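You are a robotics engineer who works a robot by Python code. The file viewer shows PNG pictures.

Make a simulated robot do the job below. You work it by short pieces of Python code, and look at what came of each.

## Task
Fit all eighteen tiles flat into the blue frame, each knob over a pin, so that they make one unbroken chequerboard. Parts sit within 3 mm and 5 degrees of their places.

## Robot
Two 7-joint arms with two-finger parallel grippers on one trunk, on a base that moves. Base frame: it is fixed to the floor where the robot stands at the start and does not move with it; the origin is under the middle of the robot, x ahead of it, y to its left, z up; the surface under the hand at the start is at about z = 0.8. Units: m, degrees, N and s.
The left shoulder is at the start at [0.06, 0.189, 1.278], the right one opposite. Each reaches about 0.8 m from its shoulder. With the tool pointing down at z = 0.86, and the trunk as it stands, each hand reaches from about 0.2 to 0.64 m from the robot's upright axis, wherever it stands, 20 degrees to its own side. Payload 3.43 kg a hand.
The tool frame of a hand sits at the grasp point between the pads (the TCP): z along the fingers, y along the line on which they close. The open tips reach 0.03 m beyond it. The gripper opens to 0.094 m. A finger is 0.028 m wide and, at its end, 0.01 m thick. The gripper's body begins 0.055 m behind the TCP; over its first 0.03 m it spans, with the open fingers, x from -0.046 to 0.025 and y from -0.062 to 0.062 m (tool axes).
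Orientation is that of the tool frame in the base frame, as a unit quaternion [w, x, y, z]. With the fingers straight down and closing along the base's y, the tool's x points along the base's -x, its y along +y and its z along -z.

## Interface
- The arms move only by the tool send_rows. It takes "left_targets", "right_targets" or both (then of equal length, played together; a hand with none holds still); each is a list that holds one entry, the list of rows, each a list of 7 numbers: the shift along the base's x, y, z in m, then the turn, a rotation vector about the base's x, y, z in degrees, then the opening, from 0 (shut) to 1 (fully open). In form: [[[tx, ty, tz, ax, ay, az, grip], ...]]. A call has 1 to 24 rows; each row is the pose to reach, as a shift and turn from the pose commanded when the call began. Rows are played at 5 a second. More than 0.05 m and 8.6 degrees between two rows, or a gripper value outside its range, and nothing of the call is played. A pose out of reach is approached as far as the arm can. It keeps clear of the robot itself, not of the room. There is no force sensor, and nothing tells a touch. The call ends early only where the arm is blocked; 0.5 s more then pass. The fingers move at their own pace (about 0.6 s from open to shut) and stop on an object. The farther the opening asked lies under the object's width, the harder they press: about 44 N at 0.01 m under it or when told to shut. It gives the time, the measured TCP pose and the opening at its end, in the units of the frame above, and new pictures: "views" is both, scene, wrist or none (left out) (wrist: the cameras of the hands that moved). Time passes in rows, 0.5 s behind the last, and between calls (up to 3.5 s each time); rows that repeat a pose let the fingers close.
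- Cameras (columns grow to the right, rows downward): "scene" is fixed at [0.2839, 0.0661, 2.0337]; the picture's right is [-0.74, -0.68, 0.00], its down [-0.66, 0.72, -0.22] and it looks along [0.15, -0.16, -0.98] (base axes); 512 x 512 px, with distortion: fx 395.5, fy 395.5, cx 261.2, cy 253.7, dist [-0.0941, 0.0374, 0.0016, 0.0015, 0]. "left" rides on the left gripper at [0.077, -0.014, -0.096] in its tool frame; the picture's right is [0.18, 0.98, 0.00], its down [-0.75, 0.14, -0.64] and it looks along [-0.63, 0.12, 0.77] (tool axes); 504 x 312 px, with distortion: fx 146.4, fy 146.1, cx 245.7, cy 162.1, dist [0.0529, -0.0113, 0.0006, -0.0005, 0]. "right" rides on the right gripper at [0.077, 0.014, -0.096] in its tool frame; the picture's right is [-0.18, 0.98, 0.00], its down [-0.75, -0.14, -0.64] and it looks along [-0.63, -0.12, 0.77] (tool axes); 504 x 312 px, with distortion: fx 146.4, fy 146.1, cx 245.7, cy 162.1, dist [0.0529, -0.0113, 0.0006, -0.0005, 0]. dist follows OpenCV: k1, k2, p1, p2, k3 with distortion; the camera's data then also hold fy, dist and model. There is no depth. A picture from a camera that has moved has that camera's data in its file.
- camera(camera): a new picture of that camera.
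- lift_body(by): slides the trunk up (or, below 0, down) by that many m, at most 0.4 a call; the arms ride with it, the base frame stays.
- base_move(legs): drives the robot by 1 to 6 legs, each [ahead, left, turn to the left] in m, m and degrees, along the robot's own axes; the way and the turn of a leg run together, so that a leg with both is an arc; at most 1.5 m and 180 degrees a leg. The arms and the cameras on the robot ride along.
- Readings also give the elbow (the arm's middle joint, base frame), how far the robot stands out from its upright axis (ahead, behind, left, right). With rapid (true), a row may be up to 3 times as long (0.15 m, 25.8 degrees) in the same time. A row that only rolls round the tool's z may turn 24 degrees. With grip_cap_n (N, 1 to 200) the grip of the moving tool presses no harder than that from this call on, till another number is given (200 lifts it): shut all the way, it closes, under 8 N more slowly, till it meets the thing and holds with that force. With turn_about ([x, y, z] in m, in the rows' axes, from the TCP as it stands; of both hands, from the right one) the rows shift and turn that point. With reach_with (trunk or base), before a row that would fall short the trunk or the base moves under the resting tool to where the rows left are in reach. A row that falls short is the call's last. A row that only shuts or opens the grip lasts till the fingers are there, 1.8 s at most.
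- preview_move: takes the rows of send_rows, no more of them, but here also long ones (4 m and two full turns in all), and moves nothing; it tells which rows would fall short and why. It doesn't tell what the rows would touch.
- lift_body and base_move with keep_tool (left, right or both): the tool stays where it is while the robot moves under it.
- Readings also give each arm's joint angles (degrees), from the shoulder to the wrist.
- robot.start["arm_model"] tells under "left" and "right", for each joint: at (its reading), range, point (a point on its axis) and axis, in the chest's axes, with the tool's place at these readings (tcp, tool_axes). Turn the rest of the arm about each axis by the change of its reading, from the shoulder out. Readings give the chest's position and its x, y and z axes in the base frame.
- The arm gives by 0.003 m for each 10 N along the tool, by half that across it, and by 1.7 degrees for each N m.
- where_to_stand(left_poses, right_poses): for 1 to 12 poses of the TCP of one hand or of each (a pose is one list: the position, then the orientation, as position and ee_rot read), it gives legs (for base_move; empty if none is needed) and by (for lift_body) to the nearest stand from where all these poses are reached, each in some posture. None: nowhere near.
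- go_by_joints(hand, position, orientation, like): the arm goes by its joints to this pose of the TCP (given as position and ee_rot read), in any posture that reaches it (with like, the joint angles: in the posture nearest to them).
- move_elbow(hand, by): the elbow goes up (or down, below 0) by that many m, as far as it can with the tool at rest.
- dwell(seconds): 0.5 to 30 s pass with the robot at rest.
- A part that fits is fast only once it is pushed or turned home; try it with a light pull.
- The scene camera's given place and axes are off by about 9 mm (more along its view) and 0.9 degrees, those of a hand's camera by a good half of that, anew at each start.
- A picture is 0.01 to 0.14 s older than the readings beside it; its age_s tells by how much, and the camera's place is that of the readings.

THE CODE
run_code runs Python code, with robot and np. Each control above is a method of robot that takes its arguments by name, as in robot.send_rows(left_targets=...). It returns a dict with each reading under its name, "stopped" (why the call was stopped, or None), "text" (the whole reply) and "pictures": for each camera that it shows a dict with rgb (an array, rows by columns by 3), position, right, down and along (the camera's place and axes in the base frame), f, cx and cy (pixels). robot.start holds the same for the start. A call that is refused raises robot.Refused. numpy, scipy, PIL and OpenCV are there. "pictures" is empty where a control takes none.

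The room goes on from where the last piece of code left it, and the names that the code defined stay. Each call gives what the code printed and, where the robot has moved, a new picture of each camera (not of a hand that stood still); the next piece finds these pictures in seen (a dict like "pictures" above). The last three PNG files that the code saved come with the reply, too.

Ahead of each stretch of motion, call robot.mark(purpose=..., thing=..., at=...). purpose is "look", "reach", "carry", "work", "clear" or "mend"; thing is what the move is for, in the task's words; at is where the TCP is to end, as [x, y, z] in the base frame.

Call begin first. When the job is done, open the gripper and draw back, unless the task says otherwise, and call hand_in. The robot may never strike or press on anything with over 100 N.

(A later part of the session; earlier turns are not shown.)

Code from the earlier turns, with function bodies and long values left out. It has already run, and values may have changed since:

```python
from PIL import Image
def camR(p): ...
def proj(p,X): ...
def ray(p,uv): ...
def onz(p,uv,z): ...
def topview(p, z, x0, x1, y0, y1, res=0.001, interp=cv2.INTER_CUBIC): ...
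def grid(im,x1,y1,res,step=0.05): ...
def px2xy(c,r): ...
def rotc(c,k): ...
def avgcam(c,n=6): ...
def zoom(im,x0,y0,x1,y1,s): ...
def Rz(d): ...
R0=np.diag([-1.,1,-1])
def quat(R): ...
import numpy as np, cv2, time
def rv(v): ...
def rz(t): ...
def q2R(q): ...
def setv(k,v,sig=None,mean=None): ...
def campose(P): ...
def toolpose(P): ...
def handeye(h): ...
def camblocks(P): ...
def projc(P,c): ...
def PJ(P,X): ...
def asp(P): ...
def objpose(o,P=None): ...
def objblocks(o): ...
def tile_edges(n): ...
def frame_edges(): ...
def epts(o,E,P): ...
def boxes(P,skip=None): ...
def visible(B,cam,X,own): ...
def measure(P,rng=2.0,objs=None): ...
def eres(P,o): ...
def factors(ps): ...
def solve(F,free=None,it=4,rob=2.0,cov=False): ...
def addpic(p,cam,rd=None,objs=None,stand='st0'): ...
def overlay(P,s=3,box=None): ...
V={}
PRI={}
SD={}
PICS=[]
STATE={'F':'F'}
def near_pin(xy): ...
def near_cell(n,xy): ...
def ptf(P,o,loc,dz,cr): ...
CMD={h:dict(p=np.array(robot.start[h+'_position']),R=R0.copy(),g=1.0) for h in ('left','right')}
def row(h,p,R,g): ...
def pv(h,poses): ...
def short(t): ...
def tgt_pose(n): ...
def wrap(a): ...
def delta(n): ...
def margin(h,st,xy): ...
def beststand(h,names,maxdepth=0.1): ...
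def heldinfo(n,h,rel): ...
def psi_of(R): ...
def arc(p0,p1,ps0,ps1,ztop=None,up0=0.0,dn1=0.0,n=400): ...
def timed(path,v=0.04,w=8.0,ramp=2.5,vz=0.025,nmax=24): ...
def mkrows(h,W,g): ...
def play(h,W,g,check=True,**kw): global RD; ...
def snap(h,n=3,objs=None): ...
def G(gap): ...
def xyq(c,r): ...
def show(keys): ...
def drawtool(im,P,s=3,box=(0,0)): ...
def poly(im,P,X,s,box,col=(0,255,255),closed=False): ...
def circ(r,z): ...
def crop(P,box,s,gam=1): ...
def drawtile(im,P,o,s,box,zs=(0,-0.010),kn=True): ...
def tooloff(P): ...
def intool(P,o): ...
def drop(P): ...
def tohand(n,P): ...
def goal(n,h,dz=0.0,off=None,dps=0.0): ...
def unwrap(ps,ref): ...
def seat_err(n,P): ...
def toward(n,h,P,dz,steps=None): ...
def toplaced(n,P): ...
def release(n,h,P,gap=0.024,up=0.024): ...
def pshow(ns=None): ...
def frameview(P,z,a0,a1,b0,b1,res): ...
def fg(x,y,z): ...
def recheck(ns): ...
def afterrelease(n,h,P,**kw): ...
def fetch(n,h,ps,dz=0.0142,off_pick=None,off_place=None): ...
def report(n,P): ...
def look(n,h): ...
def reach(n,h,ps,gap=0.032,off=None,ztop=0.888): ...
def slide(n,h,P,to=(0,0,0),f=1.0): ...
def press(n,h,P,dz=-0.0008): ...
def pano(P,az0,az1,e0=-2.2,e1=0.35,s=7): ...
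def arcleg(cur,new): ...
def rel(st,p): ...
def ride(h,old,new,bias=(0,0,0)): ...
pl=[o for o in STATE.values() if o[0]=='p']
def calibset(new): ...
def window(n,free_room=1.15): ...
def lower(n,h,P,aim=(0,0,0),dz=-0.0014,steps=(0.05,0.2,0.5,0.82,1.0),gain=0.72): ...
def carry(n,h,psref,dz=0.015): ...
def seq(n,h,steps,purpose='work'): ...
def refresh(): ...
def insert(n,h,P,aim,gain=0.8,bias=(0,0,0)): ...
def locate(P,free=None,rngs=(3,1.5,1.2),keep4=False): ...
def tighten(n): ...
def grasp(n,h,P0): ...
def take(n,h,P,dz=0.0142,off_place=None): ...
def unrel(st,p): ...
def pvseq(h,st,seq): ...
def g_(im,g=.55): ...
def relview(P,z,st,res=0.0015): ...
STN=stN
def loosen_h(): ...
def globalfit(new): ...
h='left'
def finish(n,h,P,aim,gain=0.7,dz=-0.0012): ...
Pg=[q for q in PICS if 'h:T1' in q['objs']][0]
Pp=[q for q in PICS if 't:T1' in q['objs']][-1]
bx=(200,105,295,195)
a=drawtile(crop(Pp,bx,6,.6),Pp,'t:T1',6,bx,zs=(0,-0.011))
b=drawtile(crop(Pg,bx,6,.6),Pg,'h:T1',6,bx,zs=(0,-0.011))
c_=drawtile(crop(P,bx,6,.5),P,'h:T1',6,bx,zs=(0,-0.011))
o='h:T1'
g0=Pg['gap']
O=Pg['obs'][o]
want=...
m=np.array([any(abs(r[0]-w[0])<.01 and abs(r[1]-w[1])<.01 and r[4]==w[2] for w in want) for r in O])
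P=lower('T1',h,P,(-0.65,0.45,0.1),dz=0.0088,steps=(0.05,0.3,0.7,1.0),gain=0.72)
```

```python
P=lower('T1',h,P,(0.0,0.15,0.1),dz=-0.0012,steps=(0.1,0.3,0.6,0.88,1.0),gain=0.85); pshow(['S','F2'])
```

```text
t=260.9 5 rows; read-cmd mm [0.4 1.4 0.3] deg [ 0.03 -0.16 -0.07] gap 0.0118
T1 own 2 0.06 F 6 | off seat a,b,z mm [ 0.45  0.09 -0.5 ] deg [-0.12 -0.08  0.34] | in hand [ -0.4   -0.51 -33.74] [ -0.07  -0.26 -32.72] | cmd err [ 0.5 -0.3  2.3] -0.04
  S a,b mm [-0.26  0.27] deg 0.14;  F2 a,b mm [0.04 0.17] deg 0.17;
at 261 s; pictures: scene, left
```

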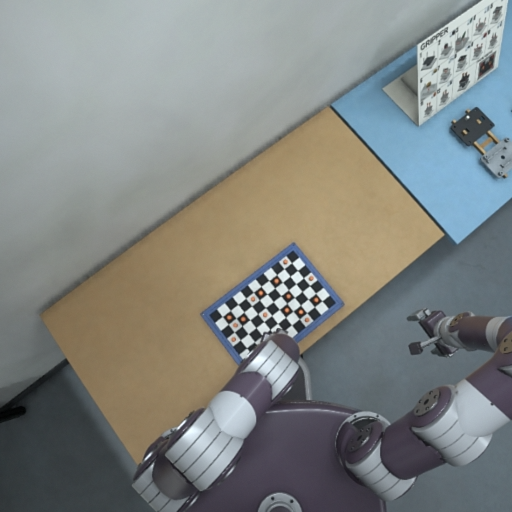

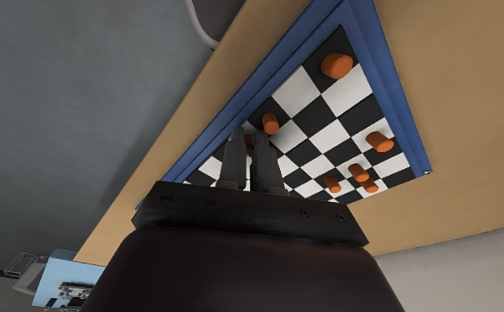

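```python
P=afterrelease('T1',h,P); refresh()
def score(p,ps):
    setv('tmp',np.zeros(6),1); Q=dict(P); Q.update(id='tmp',gap=0.094,Rt=Rz(ps)@R0,pt=np.array(p),objs=['F'])
    RF,pF=objpose('F'); X=np.array([[a*.03,b*.03,.0112] for a in range(7) for b in range(11)])@RF.T+pF
    u=PJ(Q,X); ok=visible(boxes(Q),campose(Q)[1],X,None)&(u[:,0]>8)&(u[:,0]<496)&(u[:,1]>8); return int(ok.sum())
c=sorted([(score([x,y,z],ps),x,y,z,ps) for x in (.34,.38,.42,.46) for y in (.22,.28) for z in (1.0,1.04) for ps in range(-160,1,20) if margin('left',STN,[x,y])>0.02],reverse=True); print(c[:8])
```

```text
t=262.4 4 rows; read-cmd mm [-1.   2.4  0.8] deg [ 0.13 -0.22 -0.07] gap 0.0237
released (93, 0.28) 6
  S a,b mm [-0.32  0.27] deg 0.18;  V1 a,b mm [0.22 0.25] deg -0.39;  T1 a,b mm [0.25 0.2 ] deg 0.44;  L1 a,b mm [-0.36 -0.32] deg -0.21;  P1 a,b mm [0.25 0.46] deg -0.04;  L2 a,b mm [ 0.59 -0.28] deg 0.19;  L3 a,b mm [-0.28 -0.54] deg -0.04;  T2 a,b mm [ 0.08 -0.39] deg 0.12;  P2 a,b mm [-0.51  0.25] deg 0.23;  F1 a,b mm [0.07 0.29] deg -0.11;  I a,b mm [-0.2   0.54] deg 0.33;  T3 a,b mm [-0.04  0.12] deg 0.39;  V2 a,b mm [0.08 0.18] deg 0.06;  P3 a,b mm [0.06 0.33] deg 0.13;  C1 a,b mm [0.64 0.16] deg 0.21;  P4 a,b mm [0.1  0.08] deg -0.03;  C2 a,b mm [-0.46 -0.51] deg 0.1;  F2 a,b mm [0.04 0.16] deg 0.18;
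[(74, 0.42, 0.22, 1.04, -40), (73, 0.42, 0.28, 1.04, -40), (71, 0.42, 0.22, 1.0, -40), (70, 0.46, 0.28, 1.04, -40), (70, 0.46, 0.22, 1.04, -40), (68, 0.42, 0.28, 1.0, -40), (65, 0.38, 0.22, 1.04, -40), (64, 0.46, 0.28, 1.0, -40)]
at 262 s; pictures: scene, left
```

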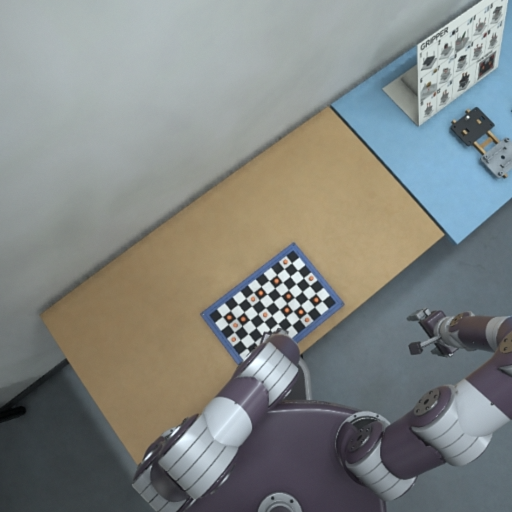

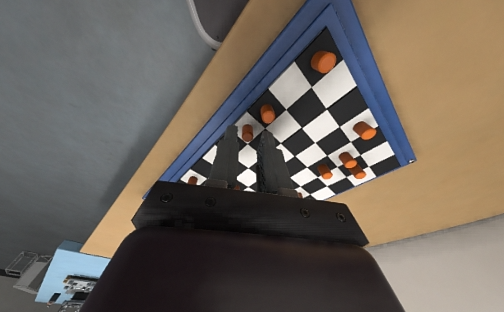

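```python
p1=np.array([0.44,0.28,1.03])
robot.mark(purpose='clear',thing='left hand, away from the finished chequerboard',at=[float(x) for x in p1])
W=timed(arc(CMD[h]['p'],p1,CMD[h]['psi'],-40,up0=0.015,ztop=0.93),v=0.04,w=8,vz=0.028)
g=np.r_[[CMD[h]['g']]*2,np.linspace(CMD[h]['g'],1,len(W)-1)[1:]]
play(h,W,g)
Pf=snap('left',6); Psf=snap('scene',6); pl=[o for o in STATE.values() if o[0]=='p']; print(len(pl))
print(locate(Pf,pl)[0]); measure(Psf,1.5)
for o in pl: PRI[o]=(np.zeros(6),np.array([.03,.03,.03,.003,.003,.003]))
for i in range(2):
    print(solve(factors([Pf,Psf]),free=set(pl)|{Pf['id']})); measure(Pf,1.5); measure(Psf,1.5)
for o in pl: print(o[2:].ljust(3),'edges',len(Pf['obs'].get(o,[])),len(Psf['obs'].get(o,[])),'off a,b,z mm',(V[o][3:]*1e3).round(1),'sd z',(SD[o][5]*1e3).round(1),'tilt,turn deg',np.degrees(V[o][:3]).round(1))
Image.fromarray(np.hstack([frameview(Psf,0.011,-.05,.23,-.05,.35,0.0005),frameview(Pf,0.011,-.05,.23,-.05,.35,0.0005)])).save('a.png')
Image.fromarray(zoom(Pf['rgb'],0,0,260,170,5)).save('b.png')
```

```text
Traceback (most recent call last):
  File "code99", line 6, in <module>
    play(h,W,g)
    ~~~~^^^^^^^
RuntimeError: left hand would fall short: row 8, 9, 10, 11, 12, 13 (row 8: the arm would meet the robot's body; short by 0.015 m and 1.0 degrees; another posture of the arm reaches the last pose; with reach_with the robot looks for a place from which the rows are in reach)
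at 262 s; pictures: scene
```

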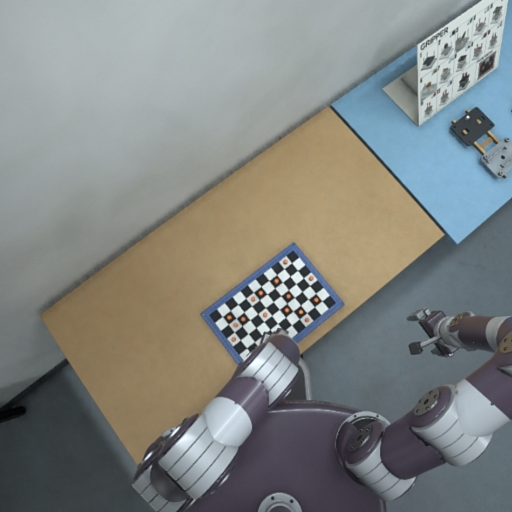

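```python
best=None
for p1,ps in (((0.47,0.26,0.99),-40),((0.47,0.26,0.97),-40),((0.52,0.26,1.0),-55),((0.52,0.28,0.97),-55)):
    W=timed(arc(CMD[h]['p'],p1,CMD[h]['psi'],ps,up0=0.015,ztop=0.92),v=0.04,w=8,vz=0.028)
    t=short(robot.preview_move(left_targets=[mkrows(h,W,1)])['text']); s=score(p1,ps); print(p1,ps,t,s)
    if t=='ok' and (best is None or s>best[0]): best=(s,W,p1)
s,W,p1=best
robot.mark(purpose='clear',thing='left hand, away from the finished chequerboard',at=[float(x) for x in p1])
g=np.r_[[CMD[h]['g']]*2,np.linspace(CMD[h]['g'],1,len(W)-1)[1:]]
play(h,W,g)
Pf=snap('left',6); Psf=snap('scene',6); pl=[o for o in STATE.values() if o[0]=='p']; print(len(pl))
print(locate(Pf,pl)[0]); measure(Psf,1.5)
for o in pl: PRI[o]=(np.zeros(6),np.array([.03,.03,.03,.003,.003,.003]))
for i in range(2):
    print(solve(factors([Pf,Psf]),free=set(pl)|{Pf['id']})); measure(Pf,1.5); measure(Psf,1.5)
for o in pl: print(o[2:].ljust(3),'edges',len(Pf['obs'].get(o,[])),len(Psf['obs'].get(o,[])),'off a,b,z mm',(V[o][3:]*1e3).round(1),'sd z',(SD[o][5]*1e3).round(1),'tilt,turn deg',np.degrees(V[o][:3]).round(1))
Image.fromarray(np.hstack([frameview(Psf,0.011,-.05,.23,-.05,.35,0.0005),frameview(Pf,0.011,-.05,.23,-.05,.35,0.0005)])).save('a.png')
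Image.fromarray(zoom(Pf['rgb'],0,0,260,170,5)).save('b.png')
```

```text
(0.47, 0.26, 0.99) -40 ok 58
(0.47, 0.26, 0.97) -40 ok 54
(0.52, 0.26, 1.0) -55 ok 71
(0.52, 0.28, 0.97) -55 ok 62
t=266.4 14 rows; read-cmd mm [-0.1  1.5  0.5] deg [-0.1   0.05 -0.03] gap 0.0936
18
(234, 0.29)
(538, 0.38)
(564, 0.4)
S   edges 13 18 off a,b,z mm [-0.1  0.3  0.9] sd z 0.6 tilt,turn deg [-0.3  0.2 -0.2]
V1  edges 20 24 off a,b,z mm [0.2 0.4 1.2] sd z 0.6 tilt,turn deg [-0.2  0.1 -0.4]
T1  edges 14 26 off a,b,z mm [0.5 0.  1. ] sd z 0.7 tilt,turn deg [-0.2  0.3  0.4]
L1  edges 13 16 off a,b,z mm [-0.4 -0.3  0.8] sd z 0.8 tilt,turn deg [-0.6 -0.4 -0.2]
P1  edges 20 24 off a,b,z mm [0.2 0.6 0.7] sd z 0.5 tilt,turn deg [-0.2 -0.1  0.1]
L2  edges 13 16 off a,b,z mm [ 0.6 -0.4  0.3] sd z 0.6 tilt,turn deg [-0.1  0.3  0.2]
L3  edges 10 22 off a,b,z mm [-0.2 -0.3  1.5] sd z 0.7 tilt,turn deg [-0.1 -0.5 -0.2]
T2  edges 10 12 off a,b,z mm [ 0.1 -0.2  1.6] sd z 0.8 tilt,turn deg [-0.2  0.2  0. ]
P2  edges 11 28 off a,b,z mm [-0.4  0.5  1.5] sd z 0.8 tilt,turn deg [-0.1  0.1  0.3]
F1  edges 16 16 off a,b,z mm [0.4 0.4 1.3] sd z 0.6 tilt,turn deg [-0.4  0.2 -0. ]
I   edges 2 8 off a,b,z mm [-0.3 -0.   0.3] sd z 0.9 tilt,turn deg [ 0.3  0.2 -0. ]
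T3  edges 22 26 off a,b,z mm [0.1 0.2 0.8] sd z 0.6 tilt,turn deg [-0.2 -0.3  0.2]
V2  edges 16 24 off a,b,z mm [0.2 0.4 1.3] sd z 0.6 tilt,turn deg [-0.2  0.2 -0. ]
P3  edges 16 18 off a,b,z mm [0.  0.5 0.7] sd z 0.6 tilt,turn deg [-0.3  0.2  0. ]
C1  edges 6 8 off a,b,z mm [0.6 0.1 0.6] sd z 0.7 tilt,turn deg [-0.3  0.1  0.1]
P4  edges 14 18 off a,b,z mm [0.2 0.3 1. ] sd z 0.7 tilt,turn deg [-0.3 -0.1  0.1]
C2  edges 8 12 off a,b,z mm [-0.4 -0.5  0.7] sd z 0.6 tilt,turn deg [-0.3  0.1  0.1]
F2  edges 13 16 off a,b,z mm [0.1 0.1 0.9] sd z 0.6 tilt,turn deg [-0.5  0.2  0.2]
at 266 s; pictures: scene, left, a.png, b.png
```

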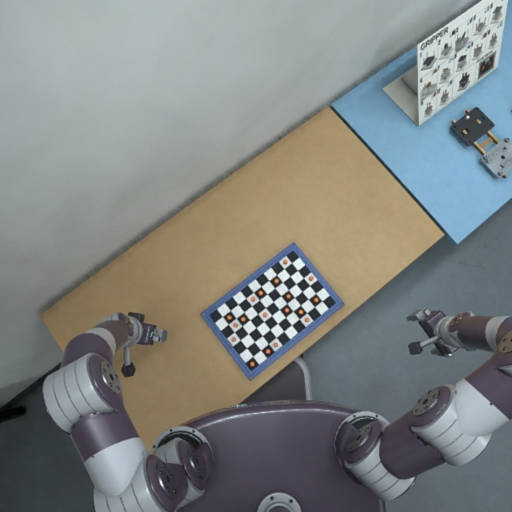

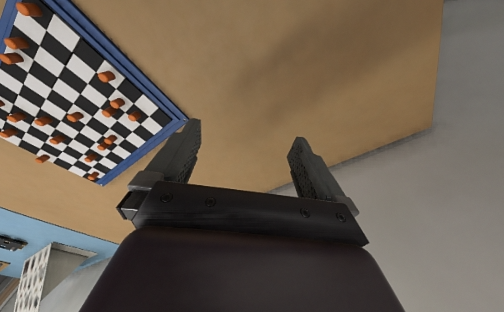

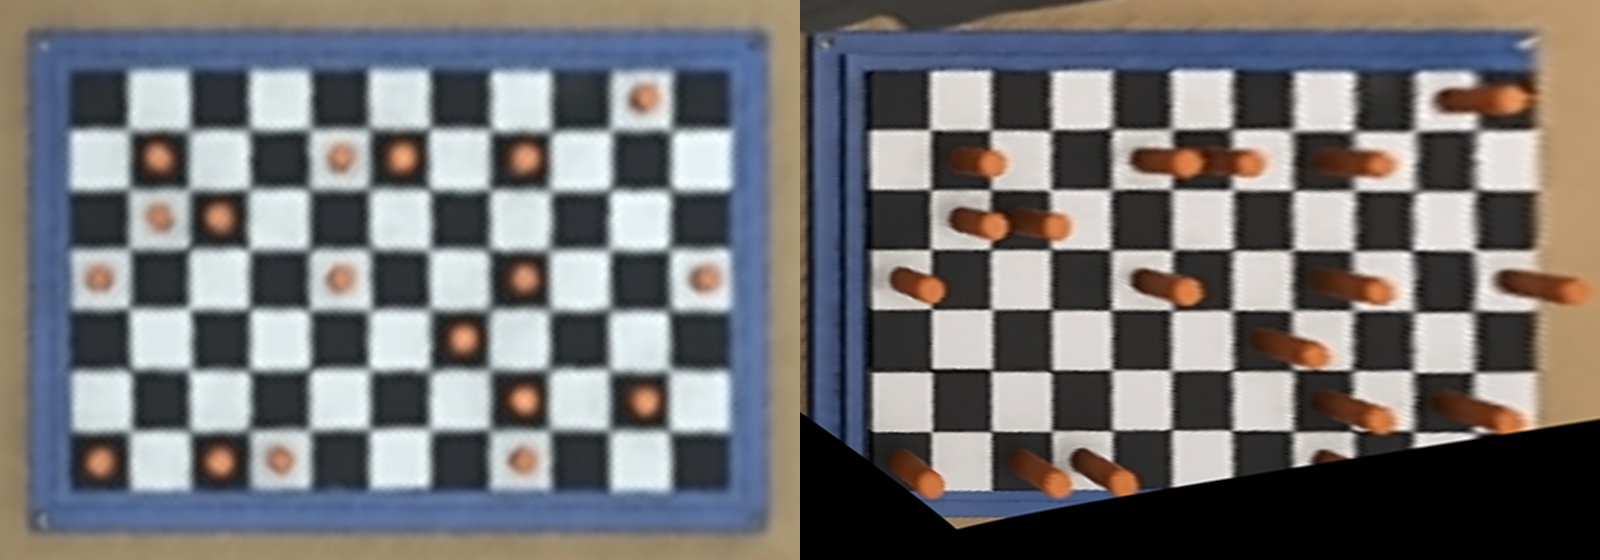

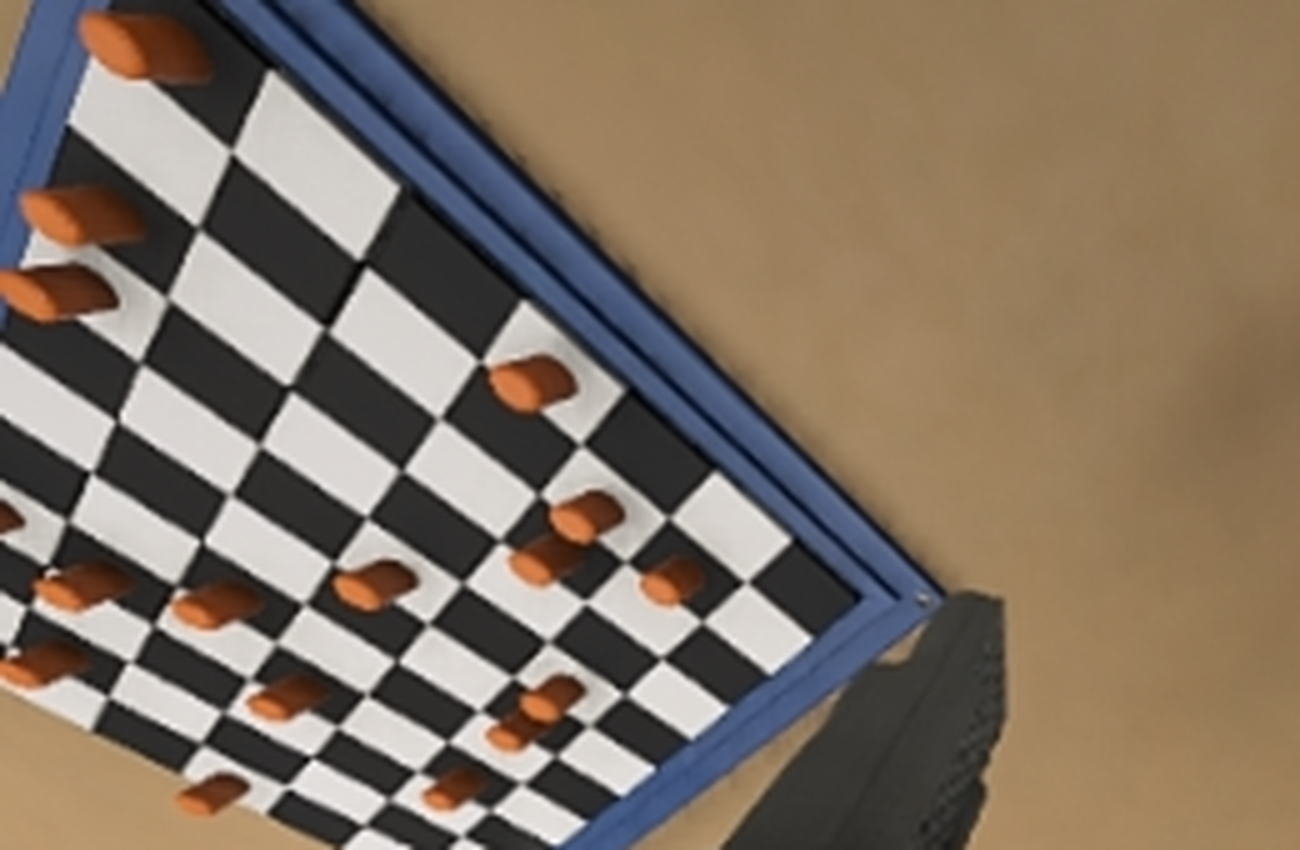

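Request:
hand_in()

```text
Handed in.
```

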